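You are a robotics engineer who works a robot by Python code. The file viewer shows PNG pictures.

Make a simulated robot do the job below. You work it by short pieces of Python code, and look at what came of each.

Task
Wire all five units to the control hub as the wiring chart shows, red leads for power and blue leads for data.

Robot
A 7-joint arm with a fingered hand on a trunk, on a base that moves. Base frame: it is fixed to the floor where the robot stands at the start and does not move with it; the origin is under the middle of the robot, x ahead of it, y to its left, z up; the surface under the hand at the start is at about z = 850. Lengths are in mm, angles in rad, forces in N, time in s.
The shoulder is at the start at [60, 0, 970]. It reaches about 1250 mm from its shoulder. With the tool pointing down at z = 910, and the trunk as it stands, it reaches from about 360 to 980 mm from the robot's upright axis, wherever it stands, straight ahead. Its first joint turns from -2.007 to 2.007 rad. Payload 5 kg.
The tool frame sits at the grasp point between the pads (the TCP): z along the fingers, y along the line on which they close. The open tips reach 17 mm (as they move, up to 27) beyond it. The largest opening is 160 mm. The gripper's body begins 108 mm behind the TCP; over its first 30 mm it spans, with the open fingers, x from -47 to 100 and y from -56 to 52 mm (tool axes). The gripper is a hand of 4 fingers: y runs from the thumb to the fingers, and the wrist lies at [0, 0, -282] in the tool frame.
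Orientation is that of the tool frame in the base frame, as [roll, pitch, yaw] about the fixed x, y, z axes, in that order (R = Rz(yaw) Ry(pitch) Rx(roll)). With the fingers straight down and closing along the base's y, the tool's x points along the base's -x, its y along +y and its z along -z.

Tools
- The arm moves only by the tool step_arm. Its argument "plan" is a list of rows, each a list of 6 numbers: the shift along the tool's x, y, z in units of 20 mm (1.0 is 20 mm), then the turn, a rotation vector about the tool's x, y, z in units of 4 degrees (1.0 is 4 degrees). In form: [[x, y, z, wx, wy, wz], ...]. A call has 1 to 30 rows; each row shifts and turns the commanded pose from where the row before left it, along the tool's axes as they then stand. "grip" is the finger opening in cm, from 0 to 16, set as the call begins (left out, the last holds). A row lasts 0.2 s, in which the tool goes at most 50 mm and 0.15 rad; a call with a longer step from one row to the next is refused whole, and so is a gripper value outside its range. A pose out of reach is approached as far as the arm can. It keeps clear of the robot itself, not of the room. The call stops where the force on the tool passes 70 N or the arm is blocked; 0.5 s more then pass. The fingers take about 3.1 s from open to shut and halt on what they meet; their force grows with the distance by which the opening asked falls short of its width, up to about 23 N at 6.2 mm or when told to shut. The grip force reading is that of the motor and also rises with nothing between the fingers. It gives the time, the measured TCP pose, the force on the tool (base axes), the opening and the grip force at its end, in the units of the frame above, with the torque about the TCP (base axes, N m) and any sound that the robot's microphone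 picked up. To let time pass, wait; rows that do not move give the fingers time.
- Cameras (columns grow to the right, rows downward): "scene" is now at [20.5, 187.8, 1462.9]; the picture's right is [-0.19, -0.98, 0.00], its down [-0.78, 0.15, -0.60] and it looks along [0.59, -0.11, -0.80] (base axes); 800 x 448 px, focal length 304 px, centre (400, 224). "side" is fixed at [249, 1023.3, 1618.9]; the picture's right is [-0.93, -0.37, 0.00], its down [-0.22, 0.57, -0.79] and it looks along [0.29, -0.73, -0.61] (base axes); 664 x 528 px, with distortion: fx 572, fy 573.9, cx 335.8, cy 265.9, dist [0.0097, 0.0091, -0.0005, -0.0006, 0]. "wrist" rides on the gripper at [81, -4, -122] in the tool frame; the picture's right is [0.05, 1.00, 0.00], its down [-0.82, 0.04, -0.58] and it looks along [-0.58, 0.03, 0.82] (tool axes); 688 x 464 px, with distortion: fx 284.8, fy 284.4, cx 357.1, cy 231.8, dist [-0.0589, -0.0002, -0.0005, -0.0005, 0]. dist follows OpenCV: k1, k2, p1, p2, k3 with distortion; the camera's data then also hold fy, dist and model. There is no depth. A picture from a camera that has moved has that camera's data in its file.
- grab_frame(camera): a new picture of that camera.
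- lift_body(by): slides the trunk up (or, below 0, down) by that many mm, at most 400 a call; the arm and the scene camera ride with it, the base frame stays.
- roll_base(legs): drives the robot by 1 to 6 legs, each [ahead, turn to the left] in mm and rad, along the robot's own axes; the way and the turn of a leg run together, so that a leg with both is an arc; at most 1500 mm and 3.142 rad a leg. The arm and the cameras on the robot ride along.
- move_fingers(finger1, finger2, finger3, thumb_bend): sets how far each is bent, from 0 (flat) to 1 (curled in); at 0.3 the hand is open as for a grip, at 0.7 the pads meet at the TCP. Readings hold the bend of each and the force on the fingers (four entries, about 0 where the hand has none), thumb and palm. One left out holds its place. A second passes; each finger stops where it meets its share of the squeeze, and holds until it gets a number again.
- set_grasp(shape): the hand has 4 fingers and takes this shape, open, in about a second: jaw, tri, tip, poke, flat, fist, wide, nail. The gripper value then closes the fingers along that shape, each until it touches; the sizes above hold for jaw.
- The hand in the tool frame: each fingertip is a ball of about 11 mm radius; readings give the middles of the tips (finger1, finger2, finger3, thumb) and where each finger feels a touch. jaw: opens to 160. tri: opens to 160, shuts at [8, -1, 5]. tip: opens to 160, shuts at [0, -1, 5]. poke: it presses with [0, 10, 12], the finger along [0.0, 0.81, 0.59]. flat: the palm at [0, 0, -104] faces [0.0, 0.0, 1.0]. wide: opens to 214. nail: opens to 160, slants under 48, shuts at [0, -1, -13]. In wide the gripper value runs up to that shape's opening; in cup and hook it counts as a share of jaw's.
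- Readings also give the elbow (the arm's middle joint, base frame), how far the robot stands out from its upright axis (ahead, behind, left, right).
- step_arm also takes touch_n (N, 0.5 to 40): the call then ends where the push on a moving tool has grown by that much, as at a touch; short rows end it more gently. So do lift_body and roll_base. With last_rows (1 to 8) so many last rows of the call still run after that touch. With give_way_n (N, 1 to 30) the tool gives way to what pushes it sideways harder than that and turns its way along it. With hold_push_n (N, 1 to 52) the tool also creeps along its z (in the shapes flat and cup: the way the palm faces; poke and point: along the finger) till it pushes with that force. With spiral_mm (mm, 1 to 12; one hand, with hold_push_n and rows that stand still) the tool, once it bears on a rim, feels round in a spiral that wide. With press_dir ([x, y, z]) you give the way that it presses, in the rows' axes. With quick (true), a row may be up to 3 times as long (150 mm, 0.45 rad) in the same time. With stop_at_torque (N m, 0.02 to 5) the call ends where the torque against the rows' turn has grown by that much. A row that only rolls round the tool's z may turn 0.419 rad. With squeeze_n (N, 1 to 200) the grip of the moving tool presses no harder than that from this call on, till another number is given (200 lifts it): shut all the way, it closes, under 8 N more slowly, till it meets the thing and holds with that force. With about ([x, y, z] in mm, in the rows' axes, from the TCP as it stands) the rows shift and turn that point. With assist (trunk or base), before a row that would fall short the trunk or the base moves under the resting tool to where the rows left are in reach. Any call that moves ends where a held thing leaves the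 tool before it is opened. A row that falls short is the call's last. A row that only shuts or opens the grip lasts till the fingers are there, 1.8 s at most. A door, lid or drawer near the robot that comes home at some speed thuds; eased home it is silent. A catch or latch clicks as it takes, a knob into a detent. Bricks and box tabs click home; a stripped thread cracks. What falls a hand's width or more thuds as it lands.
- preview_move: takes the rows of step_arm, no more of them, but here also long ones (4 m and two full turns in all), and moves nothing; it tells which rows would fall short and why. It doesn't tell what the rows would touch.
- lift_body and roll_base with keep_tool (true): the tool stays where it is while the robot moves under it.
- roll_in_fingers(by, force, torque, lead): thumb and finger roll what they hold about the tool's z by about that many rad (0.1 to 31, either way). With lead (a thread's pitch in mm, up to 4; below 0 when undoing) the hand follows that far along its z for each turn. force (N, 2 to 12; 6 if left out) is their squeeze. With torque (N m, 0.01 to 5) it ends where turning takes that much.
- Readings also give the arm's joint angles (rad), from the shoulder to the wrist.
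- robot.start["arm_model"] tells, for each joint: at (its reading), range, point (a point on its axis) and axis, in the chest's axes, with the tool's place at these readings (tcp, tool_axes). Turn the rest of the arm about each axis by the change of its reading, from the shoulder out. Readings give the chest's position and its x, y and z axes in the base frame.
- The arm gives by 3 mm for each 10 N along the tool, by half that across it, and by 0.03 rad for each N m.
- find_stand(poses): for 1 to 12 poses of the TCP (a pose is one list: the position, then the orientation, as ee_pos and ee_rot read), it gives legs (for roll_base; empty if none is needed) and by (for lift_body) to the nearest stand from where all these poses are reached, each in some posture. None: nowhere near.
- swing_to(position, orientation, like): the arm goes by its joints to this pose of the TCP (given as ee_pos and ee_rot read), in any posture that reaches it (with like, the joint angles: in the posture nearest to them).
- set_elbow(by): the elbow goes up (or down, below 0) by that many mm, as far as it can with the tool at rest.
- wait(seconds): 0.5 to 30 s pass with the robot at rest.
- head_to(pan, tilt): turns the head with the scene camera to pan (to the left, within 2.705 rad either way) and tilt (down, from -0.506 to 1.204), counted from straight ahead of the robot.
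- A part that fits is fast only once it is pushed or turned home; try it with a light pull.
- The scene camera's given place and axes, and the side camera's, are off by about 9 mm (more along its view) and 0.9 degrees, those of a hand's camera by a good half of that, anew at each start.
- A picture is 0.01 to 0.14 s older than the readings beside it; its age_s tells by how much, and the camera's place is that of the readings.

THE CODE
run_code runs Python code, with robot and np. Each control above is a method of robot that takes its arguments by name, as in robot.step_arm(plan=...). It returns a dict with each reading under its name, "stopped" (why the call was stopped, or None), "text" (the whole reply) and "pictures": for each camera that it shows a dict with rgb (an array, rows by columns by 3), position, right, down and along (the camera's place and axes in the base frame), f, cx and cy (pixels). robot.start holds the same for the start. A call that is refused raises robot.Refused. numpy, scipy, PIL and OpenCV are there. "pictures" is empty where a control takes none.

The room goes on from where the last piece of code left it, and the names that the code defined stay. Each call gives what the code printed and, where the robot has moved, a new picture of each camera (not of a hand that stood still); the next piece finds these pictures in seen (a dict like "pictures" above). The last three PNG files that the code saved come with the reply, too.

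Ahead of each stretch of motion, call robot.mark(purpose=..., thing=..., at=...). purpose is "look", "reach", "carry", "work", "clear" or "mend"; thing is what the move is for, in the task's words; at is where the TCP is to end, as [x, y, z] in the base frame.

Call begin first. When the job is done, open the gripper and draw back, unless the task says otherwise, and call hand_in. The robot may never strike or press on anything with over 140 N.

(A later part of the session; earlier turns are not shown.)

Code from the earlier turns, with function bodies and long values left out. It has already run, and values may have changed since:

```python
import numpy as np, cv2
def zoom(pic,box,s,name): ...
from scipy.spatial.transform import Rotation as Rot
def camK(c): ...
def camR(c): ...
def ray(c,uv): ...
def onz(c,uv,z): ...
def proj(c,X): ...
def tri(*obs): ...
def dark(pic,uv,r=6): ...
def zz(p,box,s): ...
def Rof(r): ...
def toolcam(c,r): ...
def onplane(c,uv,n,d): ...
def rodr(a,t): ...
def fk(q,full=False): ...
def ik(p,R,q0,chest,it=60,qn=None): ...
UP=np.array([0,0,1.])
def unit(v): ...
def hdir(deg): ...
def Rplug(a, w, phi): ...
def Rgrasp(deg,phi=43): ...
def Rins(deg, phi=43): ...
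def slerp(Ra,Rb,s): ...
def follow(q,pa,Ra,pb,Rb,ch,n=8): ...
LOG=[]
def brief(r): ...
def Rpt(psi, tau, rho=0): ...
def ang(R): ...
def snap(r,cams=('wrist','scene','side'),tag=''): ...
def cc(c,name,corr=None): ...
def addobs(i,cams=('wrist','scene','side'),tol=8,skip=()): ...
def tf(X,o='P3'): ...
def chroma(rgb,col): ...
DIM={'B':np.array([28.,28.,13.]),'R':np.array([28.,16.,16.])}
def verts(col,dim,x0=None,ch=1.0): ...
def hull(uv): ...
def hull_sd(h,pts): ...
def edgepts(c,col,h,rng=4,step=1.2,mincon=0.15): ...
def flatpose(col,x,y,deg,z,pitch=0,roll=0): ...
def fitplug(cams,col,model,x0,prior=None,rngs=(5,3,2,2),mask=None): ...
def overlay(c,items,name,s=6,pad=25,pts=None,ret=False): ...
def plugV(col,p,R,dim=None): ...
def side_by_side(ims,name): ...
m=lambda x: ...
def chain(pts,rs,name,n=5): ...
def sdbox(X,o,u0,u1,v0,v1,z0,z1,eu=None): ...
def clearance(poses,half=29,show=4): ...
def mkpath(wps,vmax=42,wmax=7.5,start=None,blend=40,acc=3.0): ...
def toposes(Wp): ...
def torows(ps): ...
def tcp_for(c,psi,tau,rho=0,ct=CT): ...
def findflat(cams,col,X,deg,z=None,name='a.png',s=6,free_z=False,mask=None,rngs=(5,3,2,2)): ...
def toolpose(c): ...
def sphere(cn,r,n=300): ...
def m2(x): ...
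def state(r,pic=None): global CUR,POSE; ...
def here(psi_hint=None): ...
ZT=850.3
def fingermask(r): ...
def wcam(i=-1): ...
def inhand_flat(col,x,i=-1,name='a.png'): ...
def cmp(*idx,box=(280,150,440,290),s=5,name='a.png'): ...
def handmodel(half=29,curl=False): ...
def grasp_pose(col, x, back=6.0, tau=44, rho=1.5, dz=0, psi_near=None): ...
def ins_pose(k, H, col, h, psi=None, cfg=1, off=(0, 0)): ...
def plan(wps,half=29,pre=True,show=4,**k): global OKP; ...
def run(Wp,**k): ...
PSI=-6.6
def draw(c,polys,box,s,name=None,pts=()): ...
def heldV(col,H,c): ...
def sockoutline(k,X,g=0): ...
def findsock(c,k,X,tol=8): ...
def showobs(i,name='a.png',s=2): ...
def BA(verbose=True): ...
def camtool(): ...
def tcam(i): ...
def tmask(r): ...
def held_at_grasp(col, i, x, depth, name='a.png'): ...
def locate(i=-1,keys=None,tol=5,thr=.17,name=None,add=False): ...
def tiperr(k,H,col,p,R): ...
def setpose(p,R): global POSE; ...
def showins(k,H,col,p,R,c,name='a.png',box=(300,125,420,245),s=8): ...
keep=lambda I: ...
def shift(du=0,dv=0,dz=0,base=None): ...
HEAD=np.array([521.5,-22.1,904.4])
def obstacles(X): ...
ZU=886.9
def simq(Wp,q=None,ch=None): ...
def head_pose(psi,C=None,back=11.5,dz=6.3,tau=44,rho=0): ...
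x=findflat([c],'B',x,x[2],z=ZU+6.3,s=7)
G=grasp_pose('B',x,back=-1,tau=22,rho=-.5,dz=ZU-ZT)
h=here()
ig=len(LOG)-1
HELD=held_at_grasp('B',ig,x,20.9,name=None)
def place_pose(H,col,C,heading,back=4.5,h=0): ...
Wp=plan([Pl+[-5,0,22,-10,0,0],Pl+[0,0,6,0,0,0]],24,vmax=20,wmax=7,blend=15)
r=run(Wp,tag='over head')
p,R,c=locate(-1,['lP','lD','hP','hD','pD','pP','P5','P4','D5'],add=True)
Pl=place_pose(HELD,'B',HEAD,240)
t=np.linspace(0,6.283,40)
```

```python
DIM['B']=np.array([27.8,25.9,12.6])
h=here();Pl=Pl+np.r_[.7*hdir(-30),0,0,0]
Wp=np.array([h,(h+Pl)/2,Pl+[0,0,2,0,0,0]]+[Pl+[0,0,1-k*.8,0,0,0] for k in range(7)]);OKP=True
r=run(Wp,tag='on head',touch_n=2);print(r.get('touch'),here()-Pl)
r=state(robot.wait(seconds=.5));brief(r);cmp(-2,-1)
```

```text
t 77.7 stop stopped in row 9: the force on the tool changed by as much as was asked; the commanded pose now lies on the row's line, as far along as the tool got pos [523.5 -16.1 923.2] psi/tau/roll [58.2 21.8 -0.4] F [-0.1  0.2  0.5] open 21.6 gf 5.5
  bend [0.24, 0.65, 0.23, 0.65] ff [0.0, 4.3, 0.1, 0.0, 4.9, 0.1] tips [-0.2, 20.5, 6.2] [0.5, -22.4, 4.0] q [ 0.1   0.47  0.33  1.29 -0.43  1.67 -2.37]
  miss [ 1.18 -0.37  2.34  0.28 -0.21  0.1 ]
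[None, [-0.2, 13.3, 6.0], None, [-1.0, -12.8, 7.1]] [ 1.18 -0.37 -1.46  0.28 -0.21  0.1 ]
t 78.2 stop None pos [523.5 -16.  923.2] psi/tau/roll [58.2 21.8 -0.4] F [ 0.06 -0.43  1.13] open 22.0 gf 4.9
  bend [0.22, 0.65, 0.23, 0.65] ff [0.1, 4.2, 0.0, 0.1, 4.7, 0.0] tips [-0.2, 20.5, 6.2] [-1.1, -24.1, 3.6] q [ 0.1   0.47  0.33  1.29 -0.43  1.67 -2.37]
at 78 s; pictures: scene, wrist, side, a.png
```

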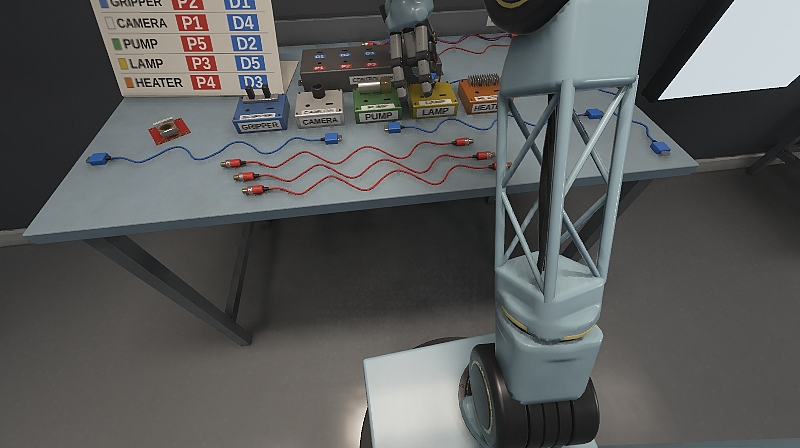

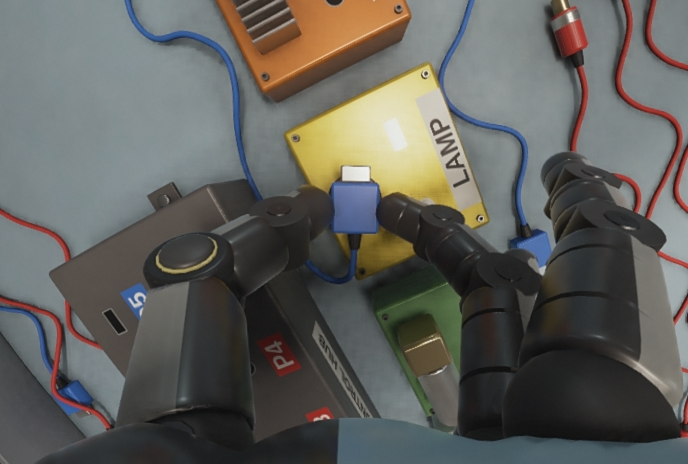

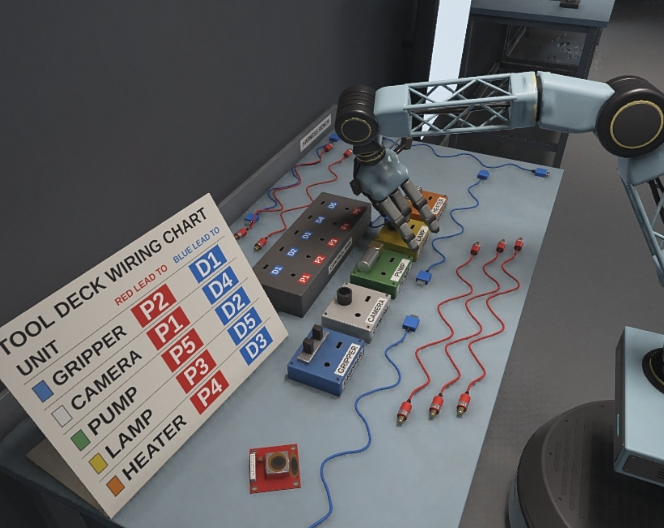

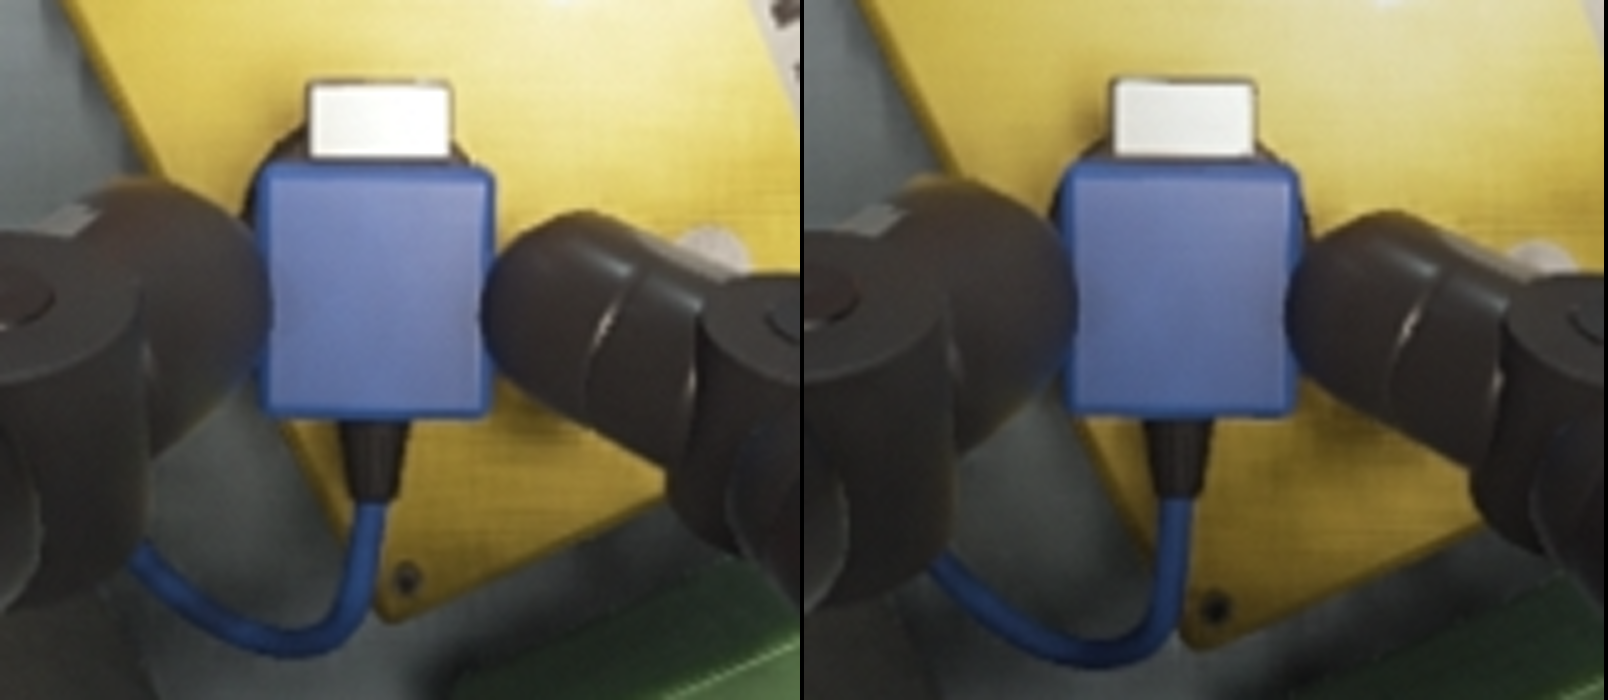

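```python
ZH=903.2;HEAD[2]=ZH
r=state(robot.step_arm(plan=[[0]*6]*2,grip=3.4));brief(r);print(r['fingertips'])
d=snap(r,tag='released on head');w=wcam()
x=findflat([w],'B',HEAD-4.5*hdir(240),240,z=ZH+6.3,s=7,name=None);cmp(-2,-1);print(x[:2]-HEAD[:2])
```

```text
t 79.7 stop None pos [523.5 -16.  922.7] psi/tau/roll [58.3 21.8 -0.4] F [ 0.02 -0.19  0.44] open 34.0 gf 0.1
  bend [0.12, 0.62, 0.13, 0.62] ff [0.0, 0.2, 0.1, 0.0, 0.1, 0.0] tips [-0.3, 27.3, 6.3] [-0.1, -29.8, 3.5] q [ 0.1   0.47  0.33  1.29 -0.43  1.67 -2.37]
[[29.7, 112.7, -5.2], [-0.3, 27.3, 6.3], [-30.0, 110.9, -5.0], [-0.1, -29.8, 3.5]]
plug [521.28 -17.06 239.88] err 0.25 [163]
[-0.22  5.04]
at 80 s; pictures: scene, wrist, side, a.png
```

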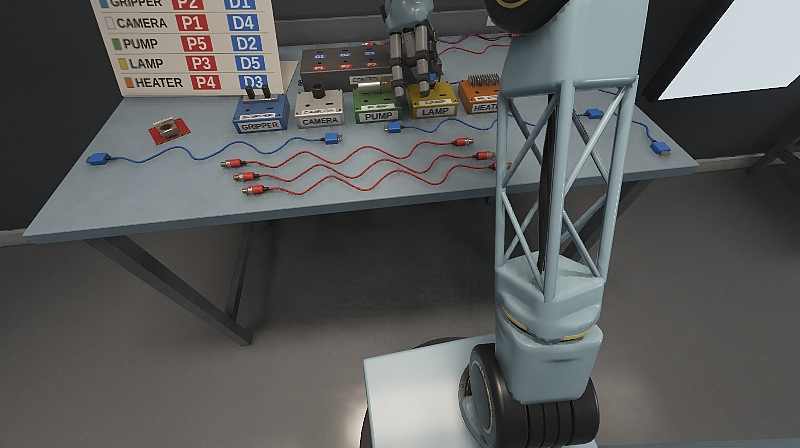

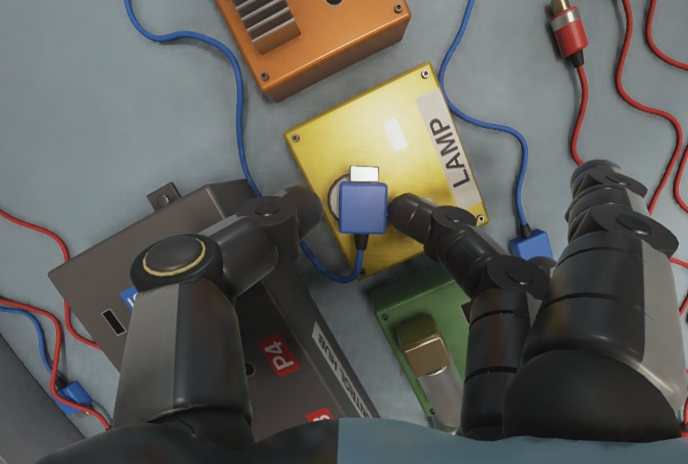

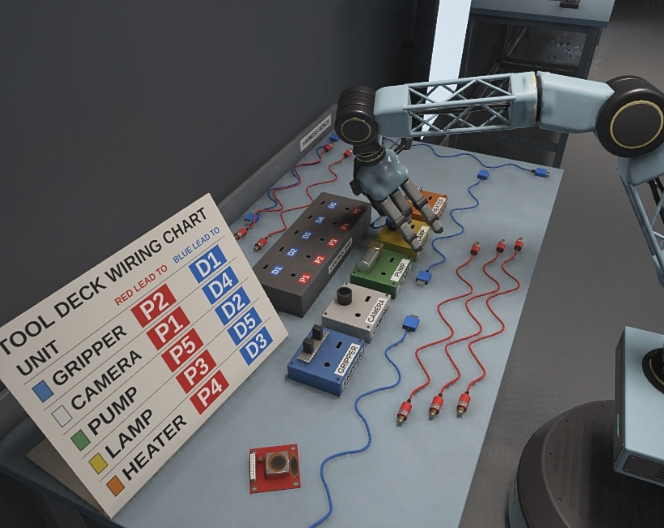

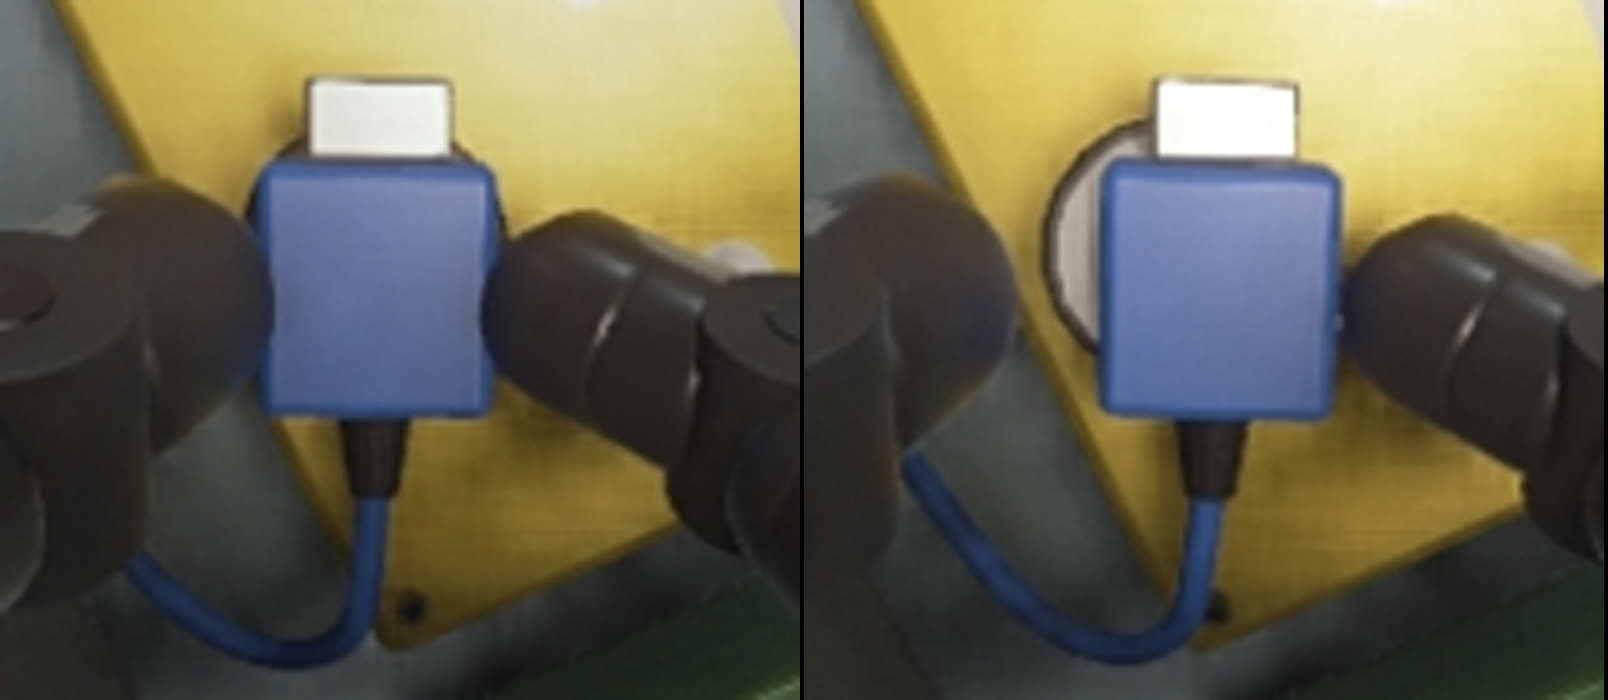

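```python
def centre_pose(col,x,zc,back=7,tau=45,ct=np.array([0,-.6,5.2])):
    # pinch line through the plug's axis, level and square to it
    psi=(x[2]-180-2.0) if tau>0 else x[2]+2.0;psi+=360*np.round((PSI-psi)/360)
    return tcp_for(np.r_[x[:2],zc]-back*hdir(x[2]),psi,tau,1.9,ct)
h=here();yv=POSE[1][:,1]
x2=np.r_[x[:2]-4.3*yv[:2],x[2]]
G=centre_pose('B',x2,ZH+6.3);print(G,h);clearance(toposes([G]),29,5)
Wp1=mkpath([h-np.r_[4.3*yv,0,0,0]],vmax=3,acc=1)
Wp2=mkpath([(h+G)/2+[0,0,2,0,0,0],G],start=Wp1[-1],vmax=8,wmax=5,blend=4)
Wp=np.vstack([Wp1,Wp2[1:]]);print(robot.preview_move(plan=torows(toposes(Wp)))['text'][:200])
robot.mark(purpose='reach',thing='blue lead',at=G[:3].round().tolist())
r=run(Wp,tag='astride',touch_n=4);w=wcam()
x=findflat([w],'B',x2,240,z=ZH+6.3,s=7,name=None,mask=fingermask(r));cmp(-2,-1);print(centre_pose('B',x,ZH+6.3)-here(),r.get('touch'))
```

```text
[530.    -9.9  913.19  57.88  45.     1.9 ] [525.38 -17.04 923.45  58.28  21.83  -0.36]
clear: hub/thumb 3.4@0, head/f2 4.9@0, head/thumb 5.9@0, unit p/f3 9.4@0, unit l/thumb 11.3@0
every row is in reach
fingertips at the last pose, as now bent (base frame): [[424.0, 36.0, 941.0], [503.0, 2.0, 909.0], [446.0, 72.0, 898.0], [552.0, -27.0, 909.0]]
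t 82.1 stop None pos [527.   -8.  913.2] psi/tau/roll [57.6 44.7  1.7] F [ 0.3  0.2 -0.8] open 33.8 gf 0.1
  bend [0.04, 0.62, 0.09, 0.62] ff [0.0, 0.1, 0.1, 0.0, 0.0, 0.0] tips [0.1, 28.0, 5.9] [-0.1, -29.8, 3.5] q [-0.06  0.65  0.25  1.14 -0.66  1.97 -2.35]
  miss [-2.03 -1.12 -0.41 -0.18 -0.21 -0.32]
plug [525.63 -21.66 233.5 ] err 0.35 [77]
[ 3.74 -1.84  0.41 -6.2   0.21  0.32] None
at 82 s; pictures: scene, wrist, side, a.png
```

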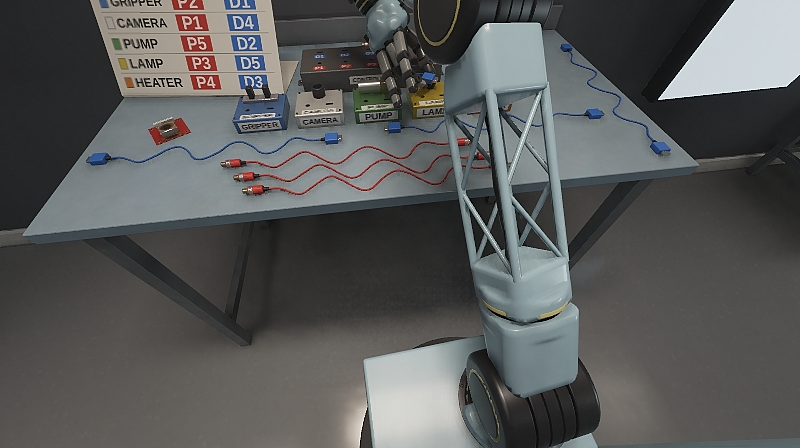

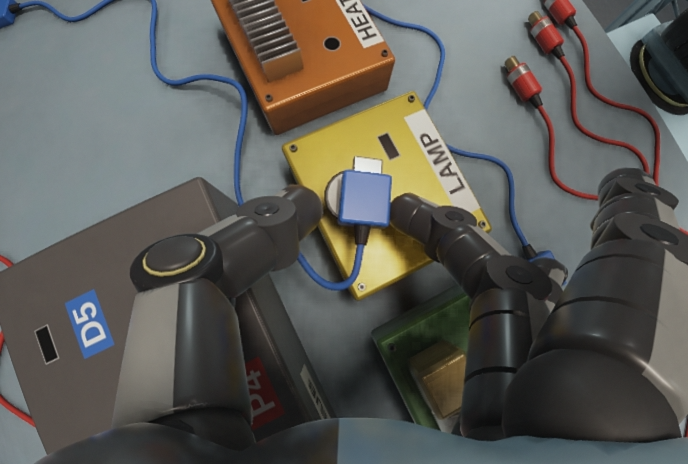

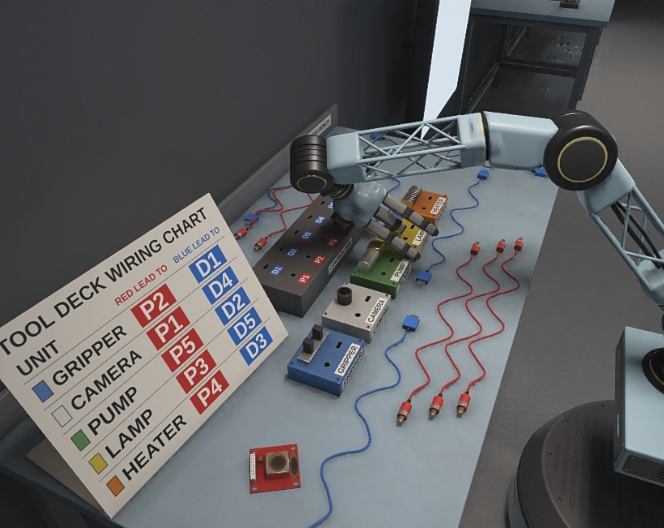

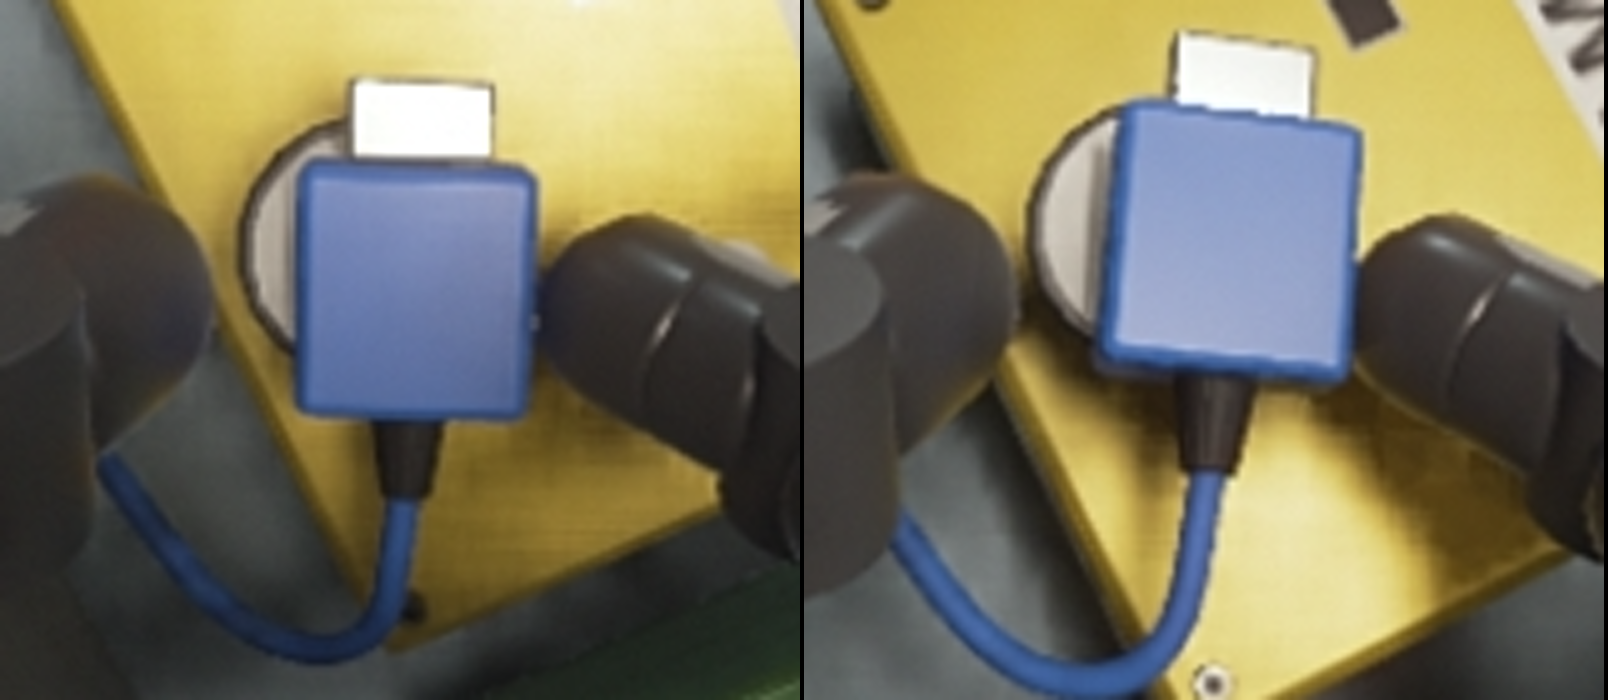

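```python
h=here();F2=np.array([0,28,6.]);pf=POSE[0]+POSE[1]@F2
G=tcp_for(pf,h[3]-8,42,1.9,ct=F2);clearance(toposes([G]),29,4)
Wp=plan([G],vmax=4,wmax=2.5,acc=1.5)
r=run(Wp,pics=False)
r=state(robot.step_arm(plan=[[0]*6]*6,grip=0,squeeze_n=200));brief(r);print(r.get('touch'),r['fingertips'])
d=snap(r,tag='centred pinch');cmp(-2,-1)
```

```text
clear: head/thumb 2.2@0, head/f2 5.0@0, unit l/nail 6.6@0, hub/thumb 7.5@0
clear: head/thumb 2.2@5, hub/thumb 4.9@0, head/f2 5.0@5, unit l/nail 6.6@5
5 rows; every row is in reach
t 83.8 stop None pos [525.8 -12.9 911.3] psi/tau/roll [49.9 42.1  1.9] F [-0.1  0.1 -0.5] open 34.3 gf 0.0
  bend [0.04, 0.62, 0.08, 0.62] ff [0.1, 0.2, 0.0, 0.1, 0.0, 0.0] tips [0.1, 28.0, 5.9] [-0.1, -29.8, 3.5] q [-0.04  0.67  0.24  1.09 -0.57  2.01 -2.27]
  miss [ 1.56  2.51 -0.62  0.25  0.1  -0.16]
t 86.3 stop None pos [526.5 -12.8 913.2] psi/tau/roll [50.  42.1  1.9] F [ 1.09 -0.36  1.52] open 24.5 gf 23.0
  bend [0.27, 0.67, 0.21, 0.63] ff [0.1, 18.4, 1.0, 0.0, 20.2, 0.0] tips [0.7, 18.7, 4.4] [-0.3, -23.3, 2.8] q [-0.04  0.67  0.24  1.09 -0.57  2.01 -2.27]
[None, [-0.8, 10.5, 4.1], [-37.1, 102.4, 7.4], [-0.1, -15.8, 5.6]] [[29.3, 95.1, 4.4], [0.7, 18.7, 4.4], [-30.4, 102.2, 1.0], [-0.3, -23.3, 2.8]]
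at 86 s; pictures: scene, wrist, side, a.png
```

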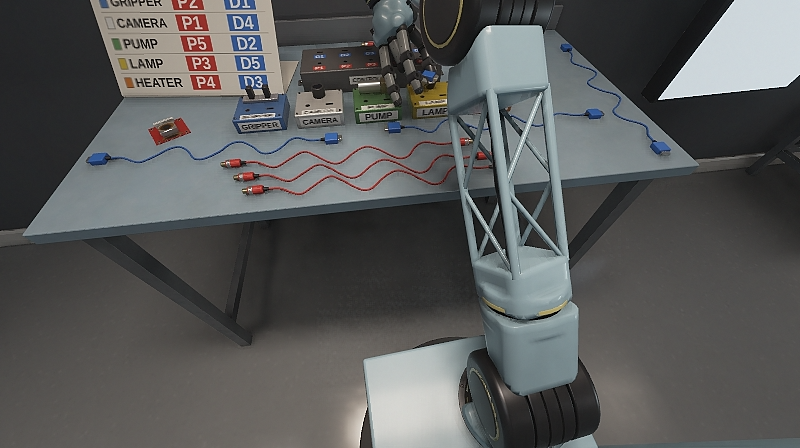

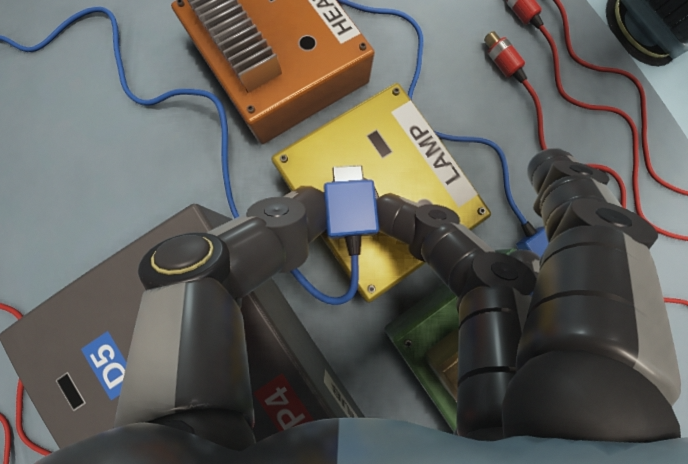

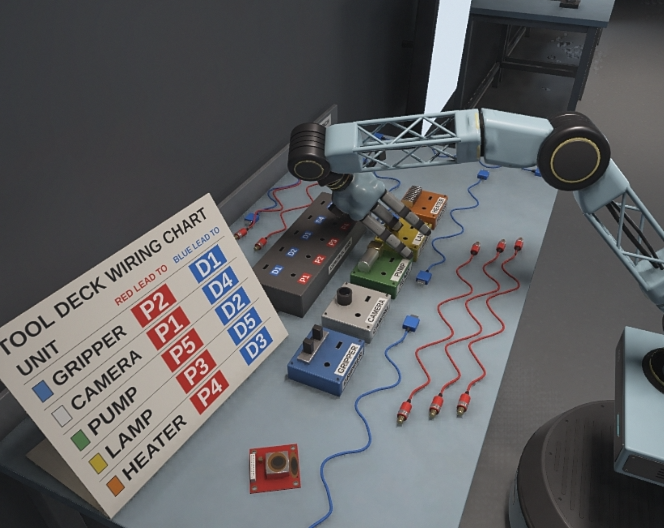

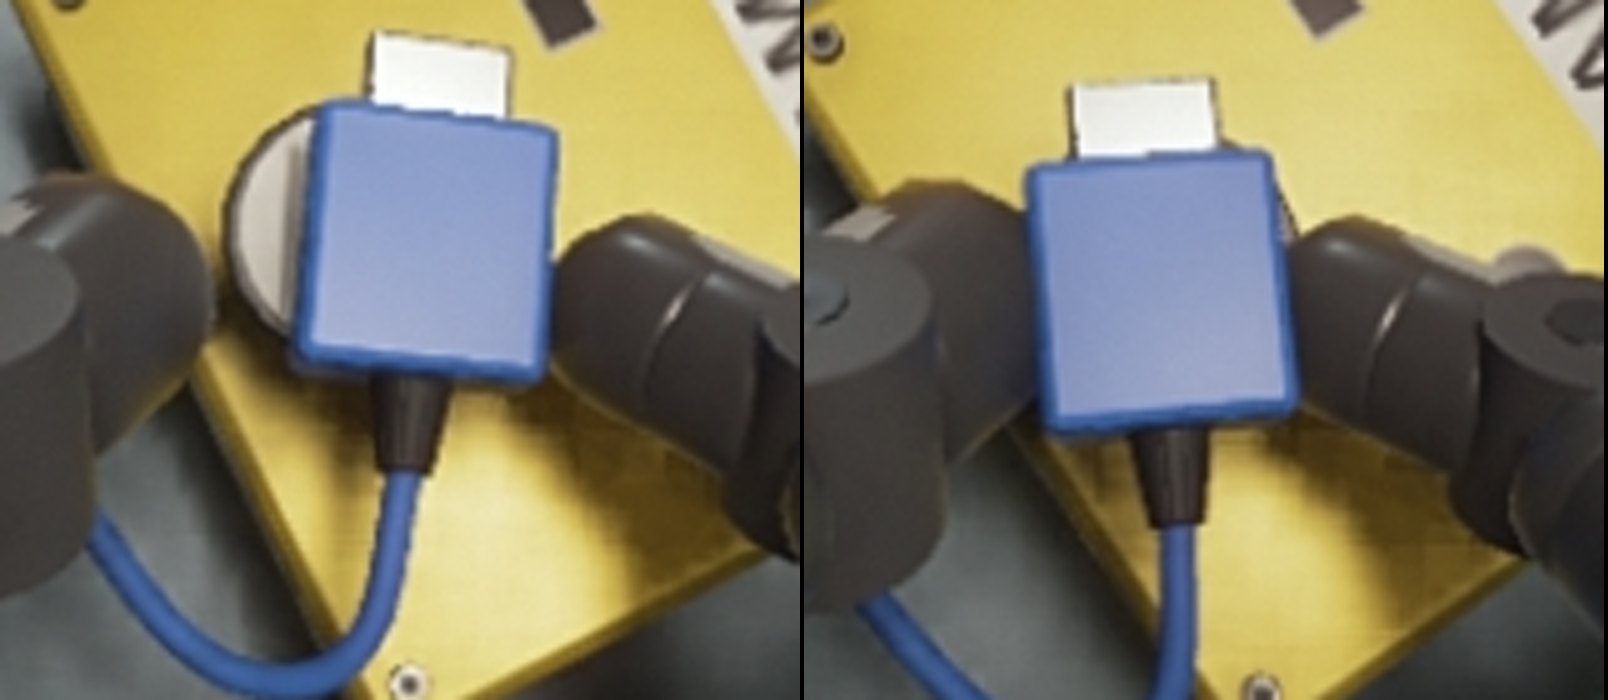

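```python
p,R,c=locate(-1,['lD','hP','hD','D5','P5','D4','P4'],add=True);setpose(p,R);print(here())
def held_fit(col,i,H0,sd=(3,3,.8,3,3,1.5),name='a.png',occl=False):
    # free fit in the tool frame; sd: prior along plug axis, width, normal (mm) and roll, yaw, pivot (deg)
    c=tcam(i)
    def m(v): return H0[0]+H0[1]@v[:3],H0[1]@Rot.from_rotvec(np.radians([v[3],v[5],v[4]])).as_matrix(),DIM[col]
    v,E,e=fitplug([c],col,m,np.zeros(6),prior=np.array(sd)*.5/1.0,mask=tmask(LOG[i]['r']) if occl else None,rngs=(3,2,2))
    H=m(v)[:2];print('fit',v,'held',H[0],'axis',H[1][:,0],'err %.2f'%e,len(E[0]))
    if name: overlay(c,plugV(col,*H),name,7,14,E[0])
    return H
x=findflat([c],'B',x,236,z=ZH+6.3,name=None)
pp,Rp=flatpose('B',*x,ZH+6.3);H0=(R.T@(pp-p),R.T@Rp);print(H0[0],H0[1][:,0])
overlay(tcam(-1),plugV('B',*H0),'b.png',7,14)
H1=held_fit('B',-1,H0,sd=(30,30,30,.1,30,.1))
```

```text
locate [ 0.62 -1.28 -0.13  0.79  0.76  0.95] {'lD': (np.float64(0.07), [0.0, -0.0]), 'hP': (np.float64(0.03), [0.0, 0.0]), 'D5': (np.float64(0.11), [-0.0, -0.0])}
[525.85 -13.85 913.83  50.05  42.06   1.82]
plug [525.2  -19.2  238.28] err 0.37 [173]
[ 0.52 -3.08  6.17] [ 0.74 -0.14  0.66]
fit [-0.09  0.02  0.43 -0.    0.1  -0.01] held [ 0.74 -3.08  5.79] axis [ 0.74 -0.14  0.66] err 0.35 173
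at 86 s; pictures: b.png, a.png
```

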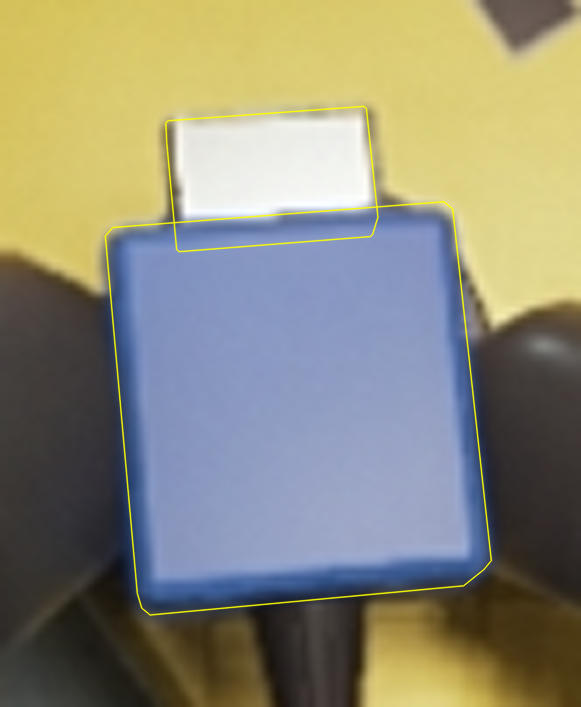

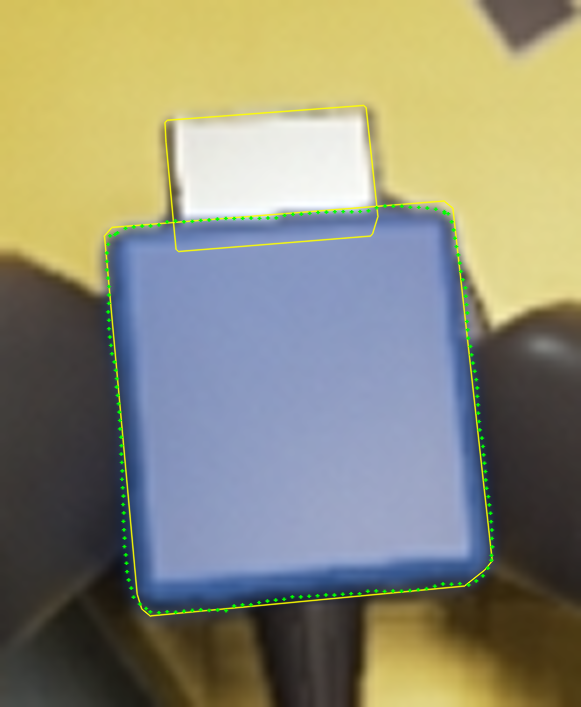

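```python
HELD=H0
robot.mark(purpose='carry',thing='blue lead',at=ins_pose('lD',HELD,'B',-9)[:3].round().tolist())
r=state(robot.move_fingers(finger1=0,finger3=0));brief(r)
I1=ins_pose('lD',HELD,'B',12);print(I1);clearance(toposes([ins_pose('lD',HELD,'B',-9)]),22,4)
h=here()
Wp=plan([h+[-3,-3,32,-3,-5,0],np.r_[I1[:2]+[10,5],962,I1[3]+12,-25,I1[5]/2],I1+[0,0,14,0,0,0],I1],22,vmax=30,wmax=7,blend=25)
r=run(Wp,tag='hover lD');print(r['fingertips'])
p,R,c=locate(-1,['lD','lP','hP','hD','pD'],add=True);tiperr('lD',HELD,'B',p,R);setpose(p,R)
showins('lD',HELD,'B',p,R,c,s=6)
```

```text
t 87.3 stop None pos [526.6 -12.8 913.1] psi/tau/roll [49.8 42.2  1.9] F [ 1.62 -0.57  2.62] open 136.8 gf 19.2
  bend [0.03, 0.67, 0.02, 0.63] ff [0.1, 19.1, 0.0, 0.0, 20.6, 0.0] tips [0.7, 18.7, 4.4] [-0.3, -23.3, 2.8] q [-0.04  0.67  0.24  1.09 -0.58  2.01 -2.27]
[477.41 -42.23 927.23  -1.48 -48.2    8.22]
clear: unit l/nail -2.3@0, unit l/thumb 0.4@0, unit l/f2 7.3@0, unit h/thumb 12.2@0
clear: head/thumb -3.3@0, head/f2 -0.0@0, unit l/nail 6.5@0, head/nail 8.5@1
18 rows; every row is in reach
t 91.3 stop None pos [475.8 -43.6 925.7] psi/tau/roll [ -1.9 -48.    8.3] F [ 0.1 -0.6  0.1] open 137.1 gf 19.6
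  bend [0.02, 0.67, 0.01, 0.64] ff [0.1, 19.7, 0.0, 0.1, 19.7, 0.0] tips [-0.6, 18.3, 5.1] [-0.3, -23.3, 2.8] q [ 0.24 -0.12  0.08  2.18  0.69  0.32 -2.21]
  miss [-0.39 -1.71 -1.83 -0.37  0.29  0.08]
[[29.2, 124.5, -15.2], [-0.6, 18.3, 5.1], [-30.2, 124.8, -14.7], [-0.3, -23.3, 2.8]]
locate [ 0.66  1.37 -0.94 -0.87  0.63  1.32] {'lP': (np.float64(0.05), [-0.0, 0.0]), 'hP': (np.float64(0.04), [0.0, 0.0]), 'hD': (np.float64(0.07), [-0.0, -0.0]), 'pD': (np.float64(0.09), [0.0, 0.0])}
tip rel. socket (u,v,h) [-1.22 -1.22 11.88] lean u,v [-0.26  0.16] yaw -0.3
at 92 s; pictures: scene, wrist, side, a.png
```

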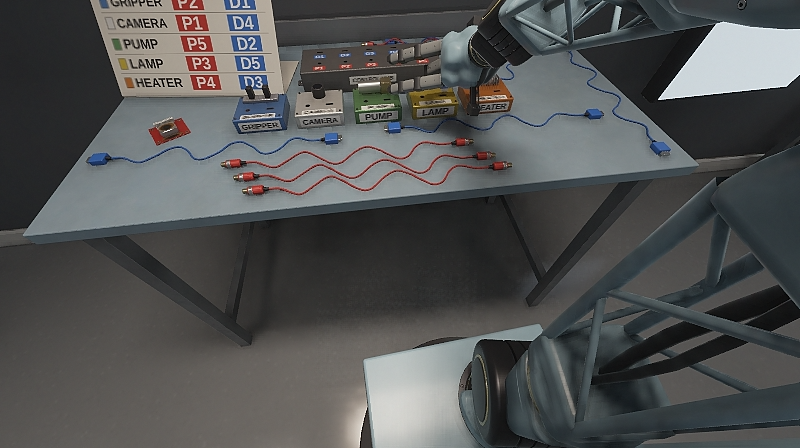

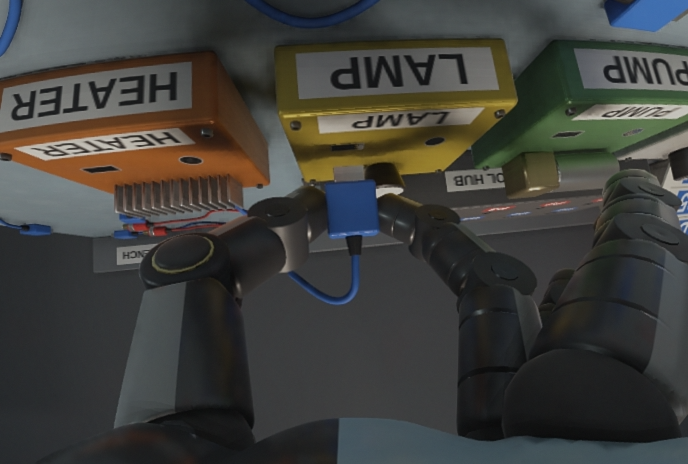

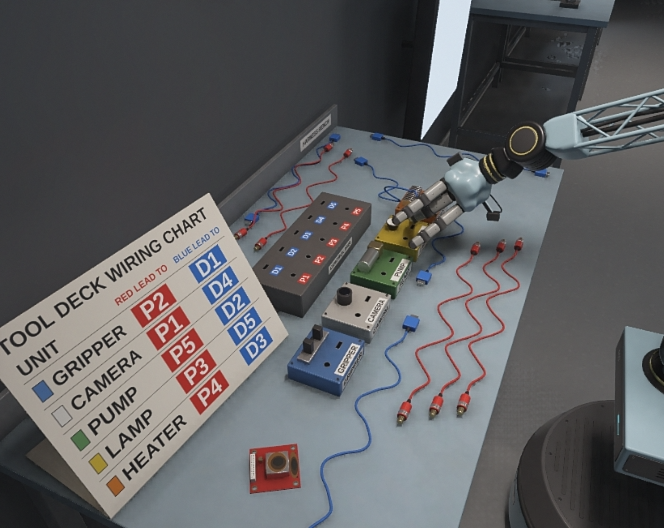

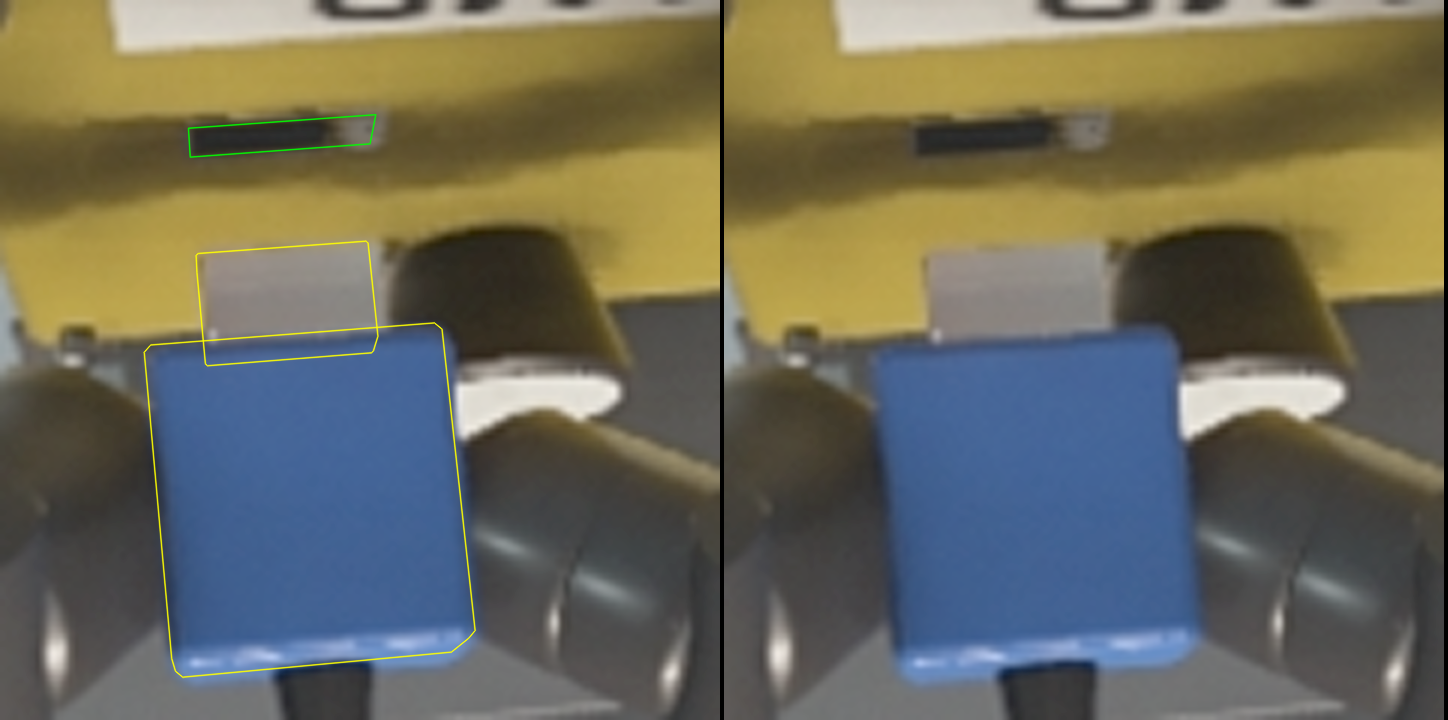

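```python
HELD=held_fit('B',-1,HELD,sd=(3,3,.15,.3,3,.3),name=None)
e=tiperr('lD',HELD,'B',p,R)
robot.mark(purpose='work',thing='blue lead into lamp',at=ins_pose('lD',HELD,'B',-9)[:3].round().tolist())
def insert_path(e,depth=11,step=1.3):
    h=here();n=max(int((e[2]-3)/4),1)
    W=[h]+[shift(-e[0]*min(1,(j+1)/max(n-1,1)),-e[1]*min(1,(j+1)/max(n-1,1)),-(e[2]-3)*(j+1)/n) for j in range(n)]
    W+=[shift(-e[0],-e[1],-e[2]+z) for z in np.arange(3-step,-depth,-step)]
    return np.array(W)
OKP=True
r=run(insert_path(e),tag='in lD',touch_n=4);print(r.get('touch'),[l for l in r['text'].split('\n') if 'sound' in l])
p,R,c=locate(-1,['lP','hP','hD','pD']);H2=held_fit('B',-1,HELD,sd=(3,3,.15,.3,3,.3),name=None);e=tiperr('lD',H2,'B',p,R);setpose(p,R)
showins('lD',H2,'B',p,R,c,s=6)
```

```text
fit [-0.85 -0.25  1.1  -0.   -0.58  0.02] held [ 0.65 -2.67  4.83] axis [ 0.74 -0.13  0.66] err 0.24 174
tip rel. socket (u,v,h) [-2.3  -0.73 12.74] lean u,v [-0.23  0.73] yaw -0.3
t 93.9 stop stopped in row 9: the force on the tool changed by as much as was asked; the commanded pose now lies on the row's line, as far along as the tool got pos [478.9 -40.8 912. ] psi/tau/roll [ -1.9 -48.    8.3] F [ 0.6 -0.6  1.3] open 137.1 gf 19.3
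  bend [0.02, 0.67, 0.01, 0.64] ff [0.0, 19.8, 0.0, 0.1, 20.2, 0.0] tips [-0.6, 18.3, 5.1] [-0.3, -23.3, 2.8] q [ 0.21 -0.1   0.06  2.2   0.74  0.29 -2.26]
  miss [ 2.23  0.34  7.09 -0.1   0.04 -0.04]
[None, [0.5, 10.4, 4.0], None, [0.7, -15.1, 4.6]] []
locate [ 0.58  0.86 -1.1  -0.47  1.01 -0.11] {'lP': (np.float64(0.07), [-0.0, -0.0]), 'hP': (np.float64(0.06), [0.0, -0.0]), 'hD': (np.float64(0.08), [-0.0, 0.0]), 'pD': (np.float64(0.08), [0.0, 0.0])}
fit [-0.07 -0.09 -0.01 -0.01 -0.22 -0.  ] held [ 0.59 -2.57  4.8 ] axis [ 0.74 -0.13  0.66] err 0.17 174
tip rel. socket (u,v,h) [ 1.19  1.18 -1.72] lean u,v [-0.24  0.91] yaw -0.3
at 94 s; pictures: scene, wrist, side, a.png
```

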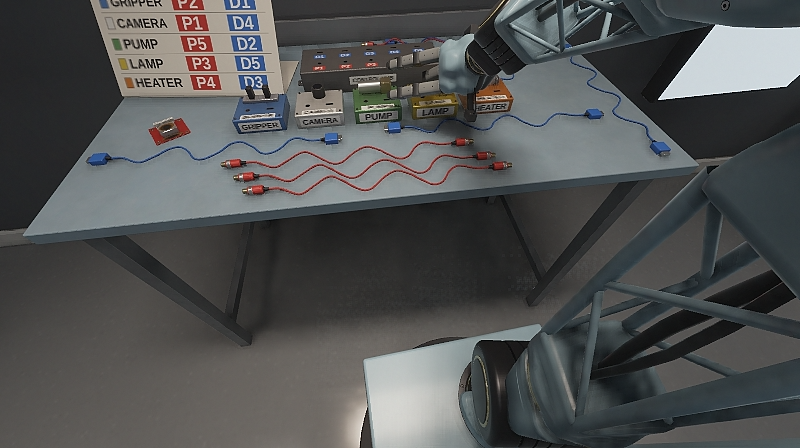

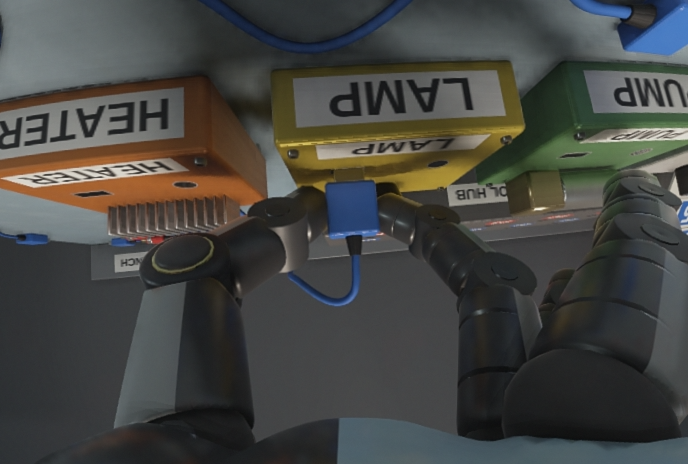

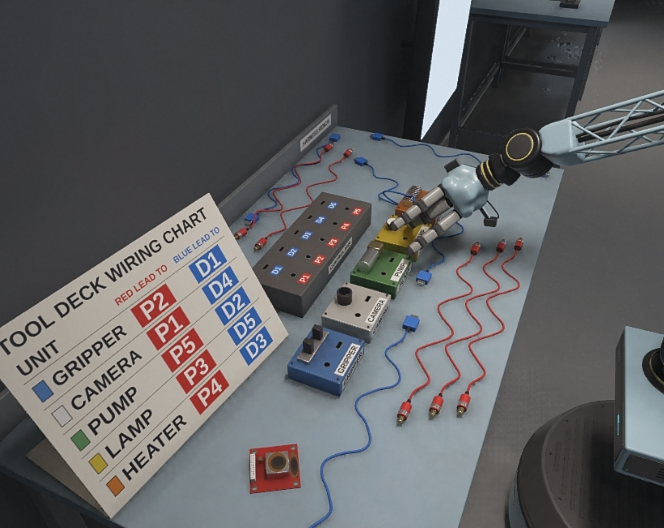

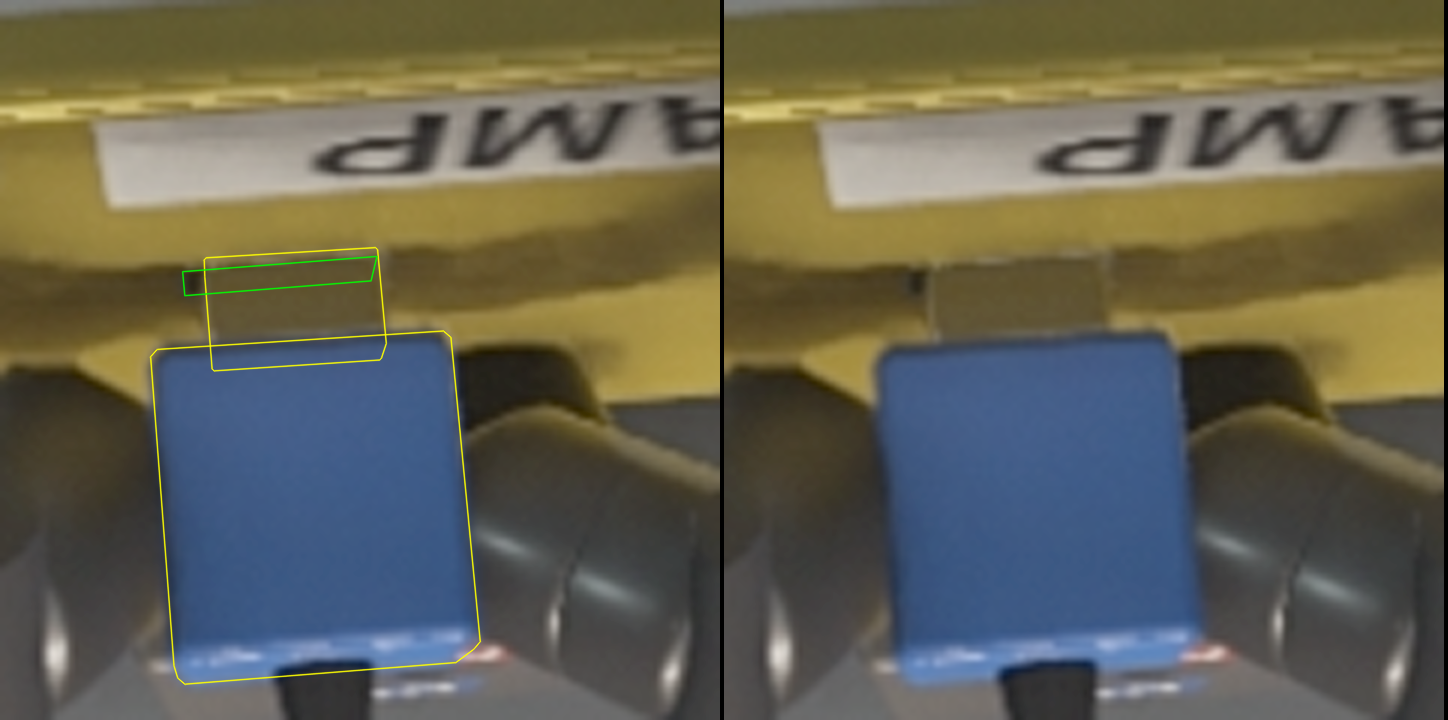

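```python
down=(POSE[1].T@-UP).round(4).tolist()
r=state(robot.step_arm(plan=[[0]*6]*3,hold_push_n=12,spiral_mm=3,press_dir=down));print(r['text'])
d=snap(r,tag='spiral lD')
p,R,c=locate(-1,['lP','hP','hD','pD']);H2=held_fit('B',-1,HELD,sd=(3,3,.15,.3,3,.3),name=None);e=tiperr('lD',H2,'B',p,R);setpose(p,R)
showins('lD',H2,'B',p,R,c,s=6)
```

```text
time_s: 110.8
ee_pos: [478.4, -43.5, 907.4]
ee_rot: [2.935, 0.83, 2.955]
force: [4.7, 1.7, 0.5]
mean force: [-0.04, -0.19, 5.67]
ft_torque: [0.02, -0.05, 0.02]
opening: 138.1
grasp_force: 19.8
shape: fingers
bend: [0.01, 0.66, 0.0, 0.64]
finger forces: [0.0, 20.6, 0.0, 0.0, 19.5, 0.0]
fingertips: [[30.4, 126.0, -16.0], [-0.4, 19.1, 4.5], [-30.2, 126.3, -15.8], [0.1, -22.5, 1.8]]
touch: [-, [-0.9, 11.8, 3.3], -, [1.3, -13.8, 4.9]]
joint angles: [0.182, -0.101, 0.03, 2.208, 0.761, 0.276, -2.29]
elbow: [-145.0, 4.7, 1291.6]
joints allow a turn about the tool's z of: [2.094, -0.873]
the tool went since the first touch: [-0.8, -1.6, -4.2]
trunk travel left (down, up): [-145.0, 845.0]
robot x, y, heading: [-193.3, 1.3, -0.003]
stands out: [706.0, 310.0, 350.0, 350.0]
chest position: [-197.1, -0.0, 789.8]
chest axes: [[1.0, -0.0061, -0.0002], [0.0061, 1.0, -0.0002], [0.0002, 0.0002, 1.0]]
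head pan, tilt: [-0.19, 0.925]
locate [-0.68 -0.11 -0.38  0.03 -1.65  0.64] {'lP': (np.float64(0.08), [0.1, -0.0]), 'hP': (np.float64(0.06), [-0.1, -0.0]), 'hD': (np.float64(0.08), [0.1, 0.0]), 'pD': (np.float64(0.08), [-0.1, 0.0])}
fit [-0.18 -1.28 -0.03  0.01 -0.89  0.01] held [ 0.59 -1.38  4.88] axis [ 0.74 -0.12  0.66] err 0.15 174
tip rel. socket (u,v,h) [ 0.68  0.61 -6.37] lean u,v [-0.05  1.26] yaw -0.5
at 111 s; pictures: scene, wrist, side, a.png
```

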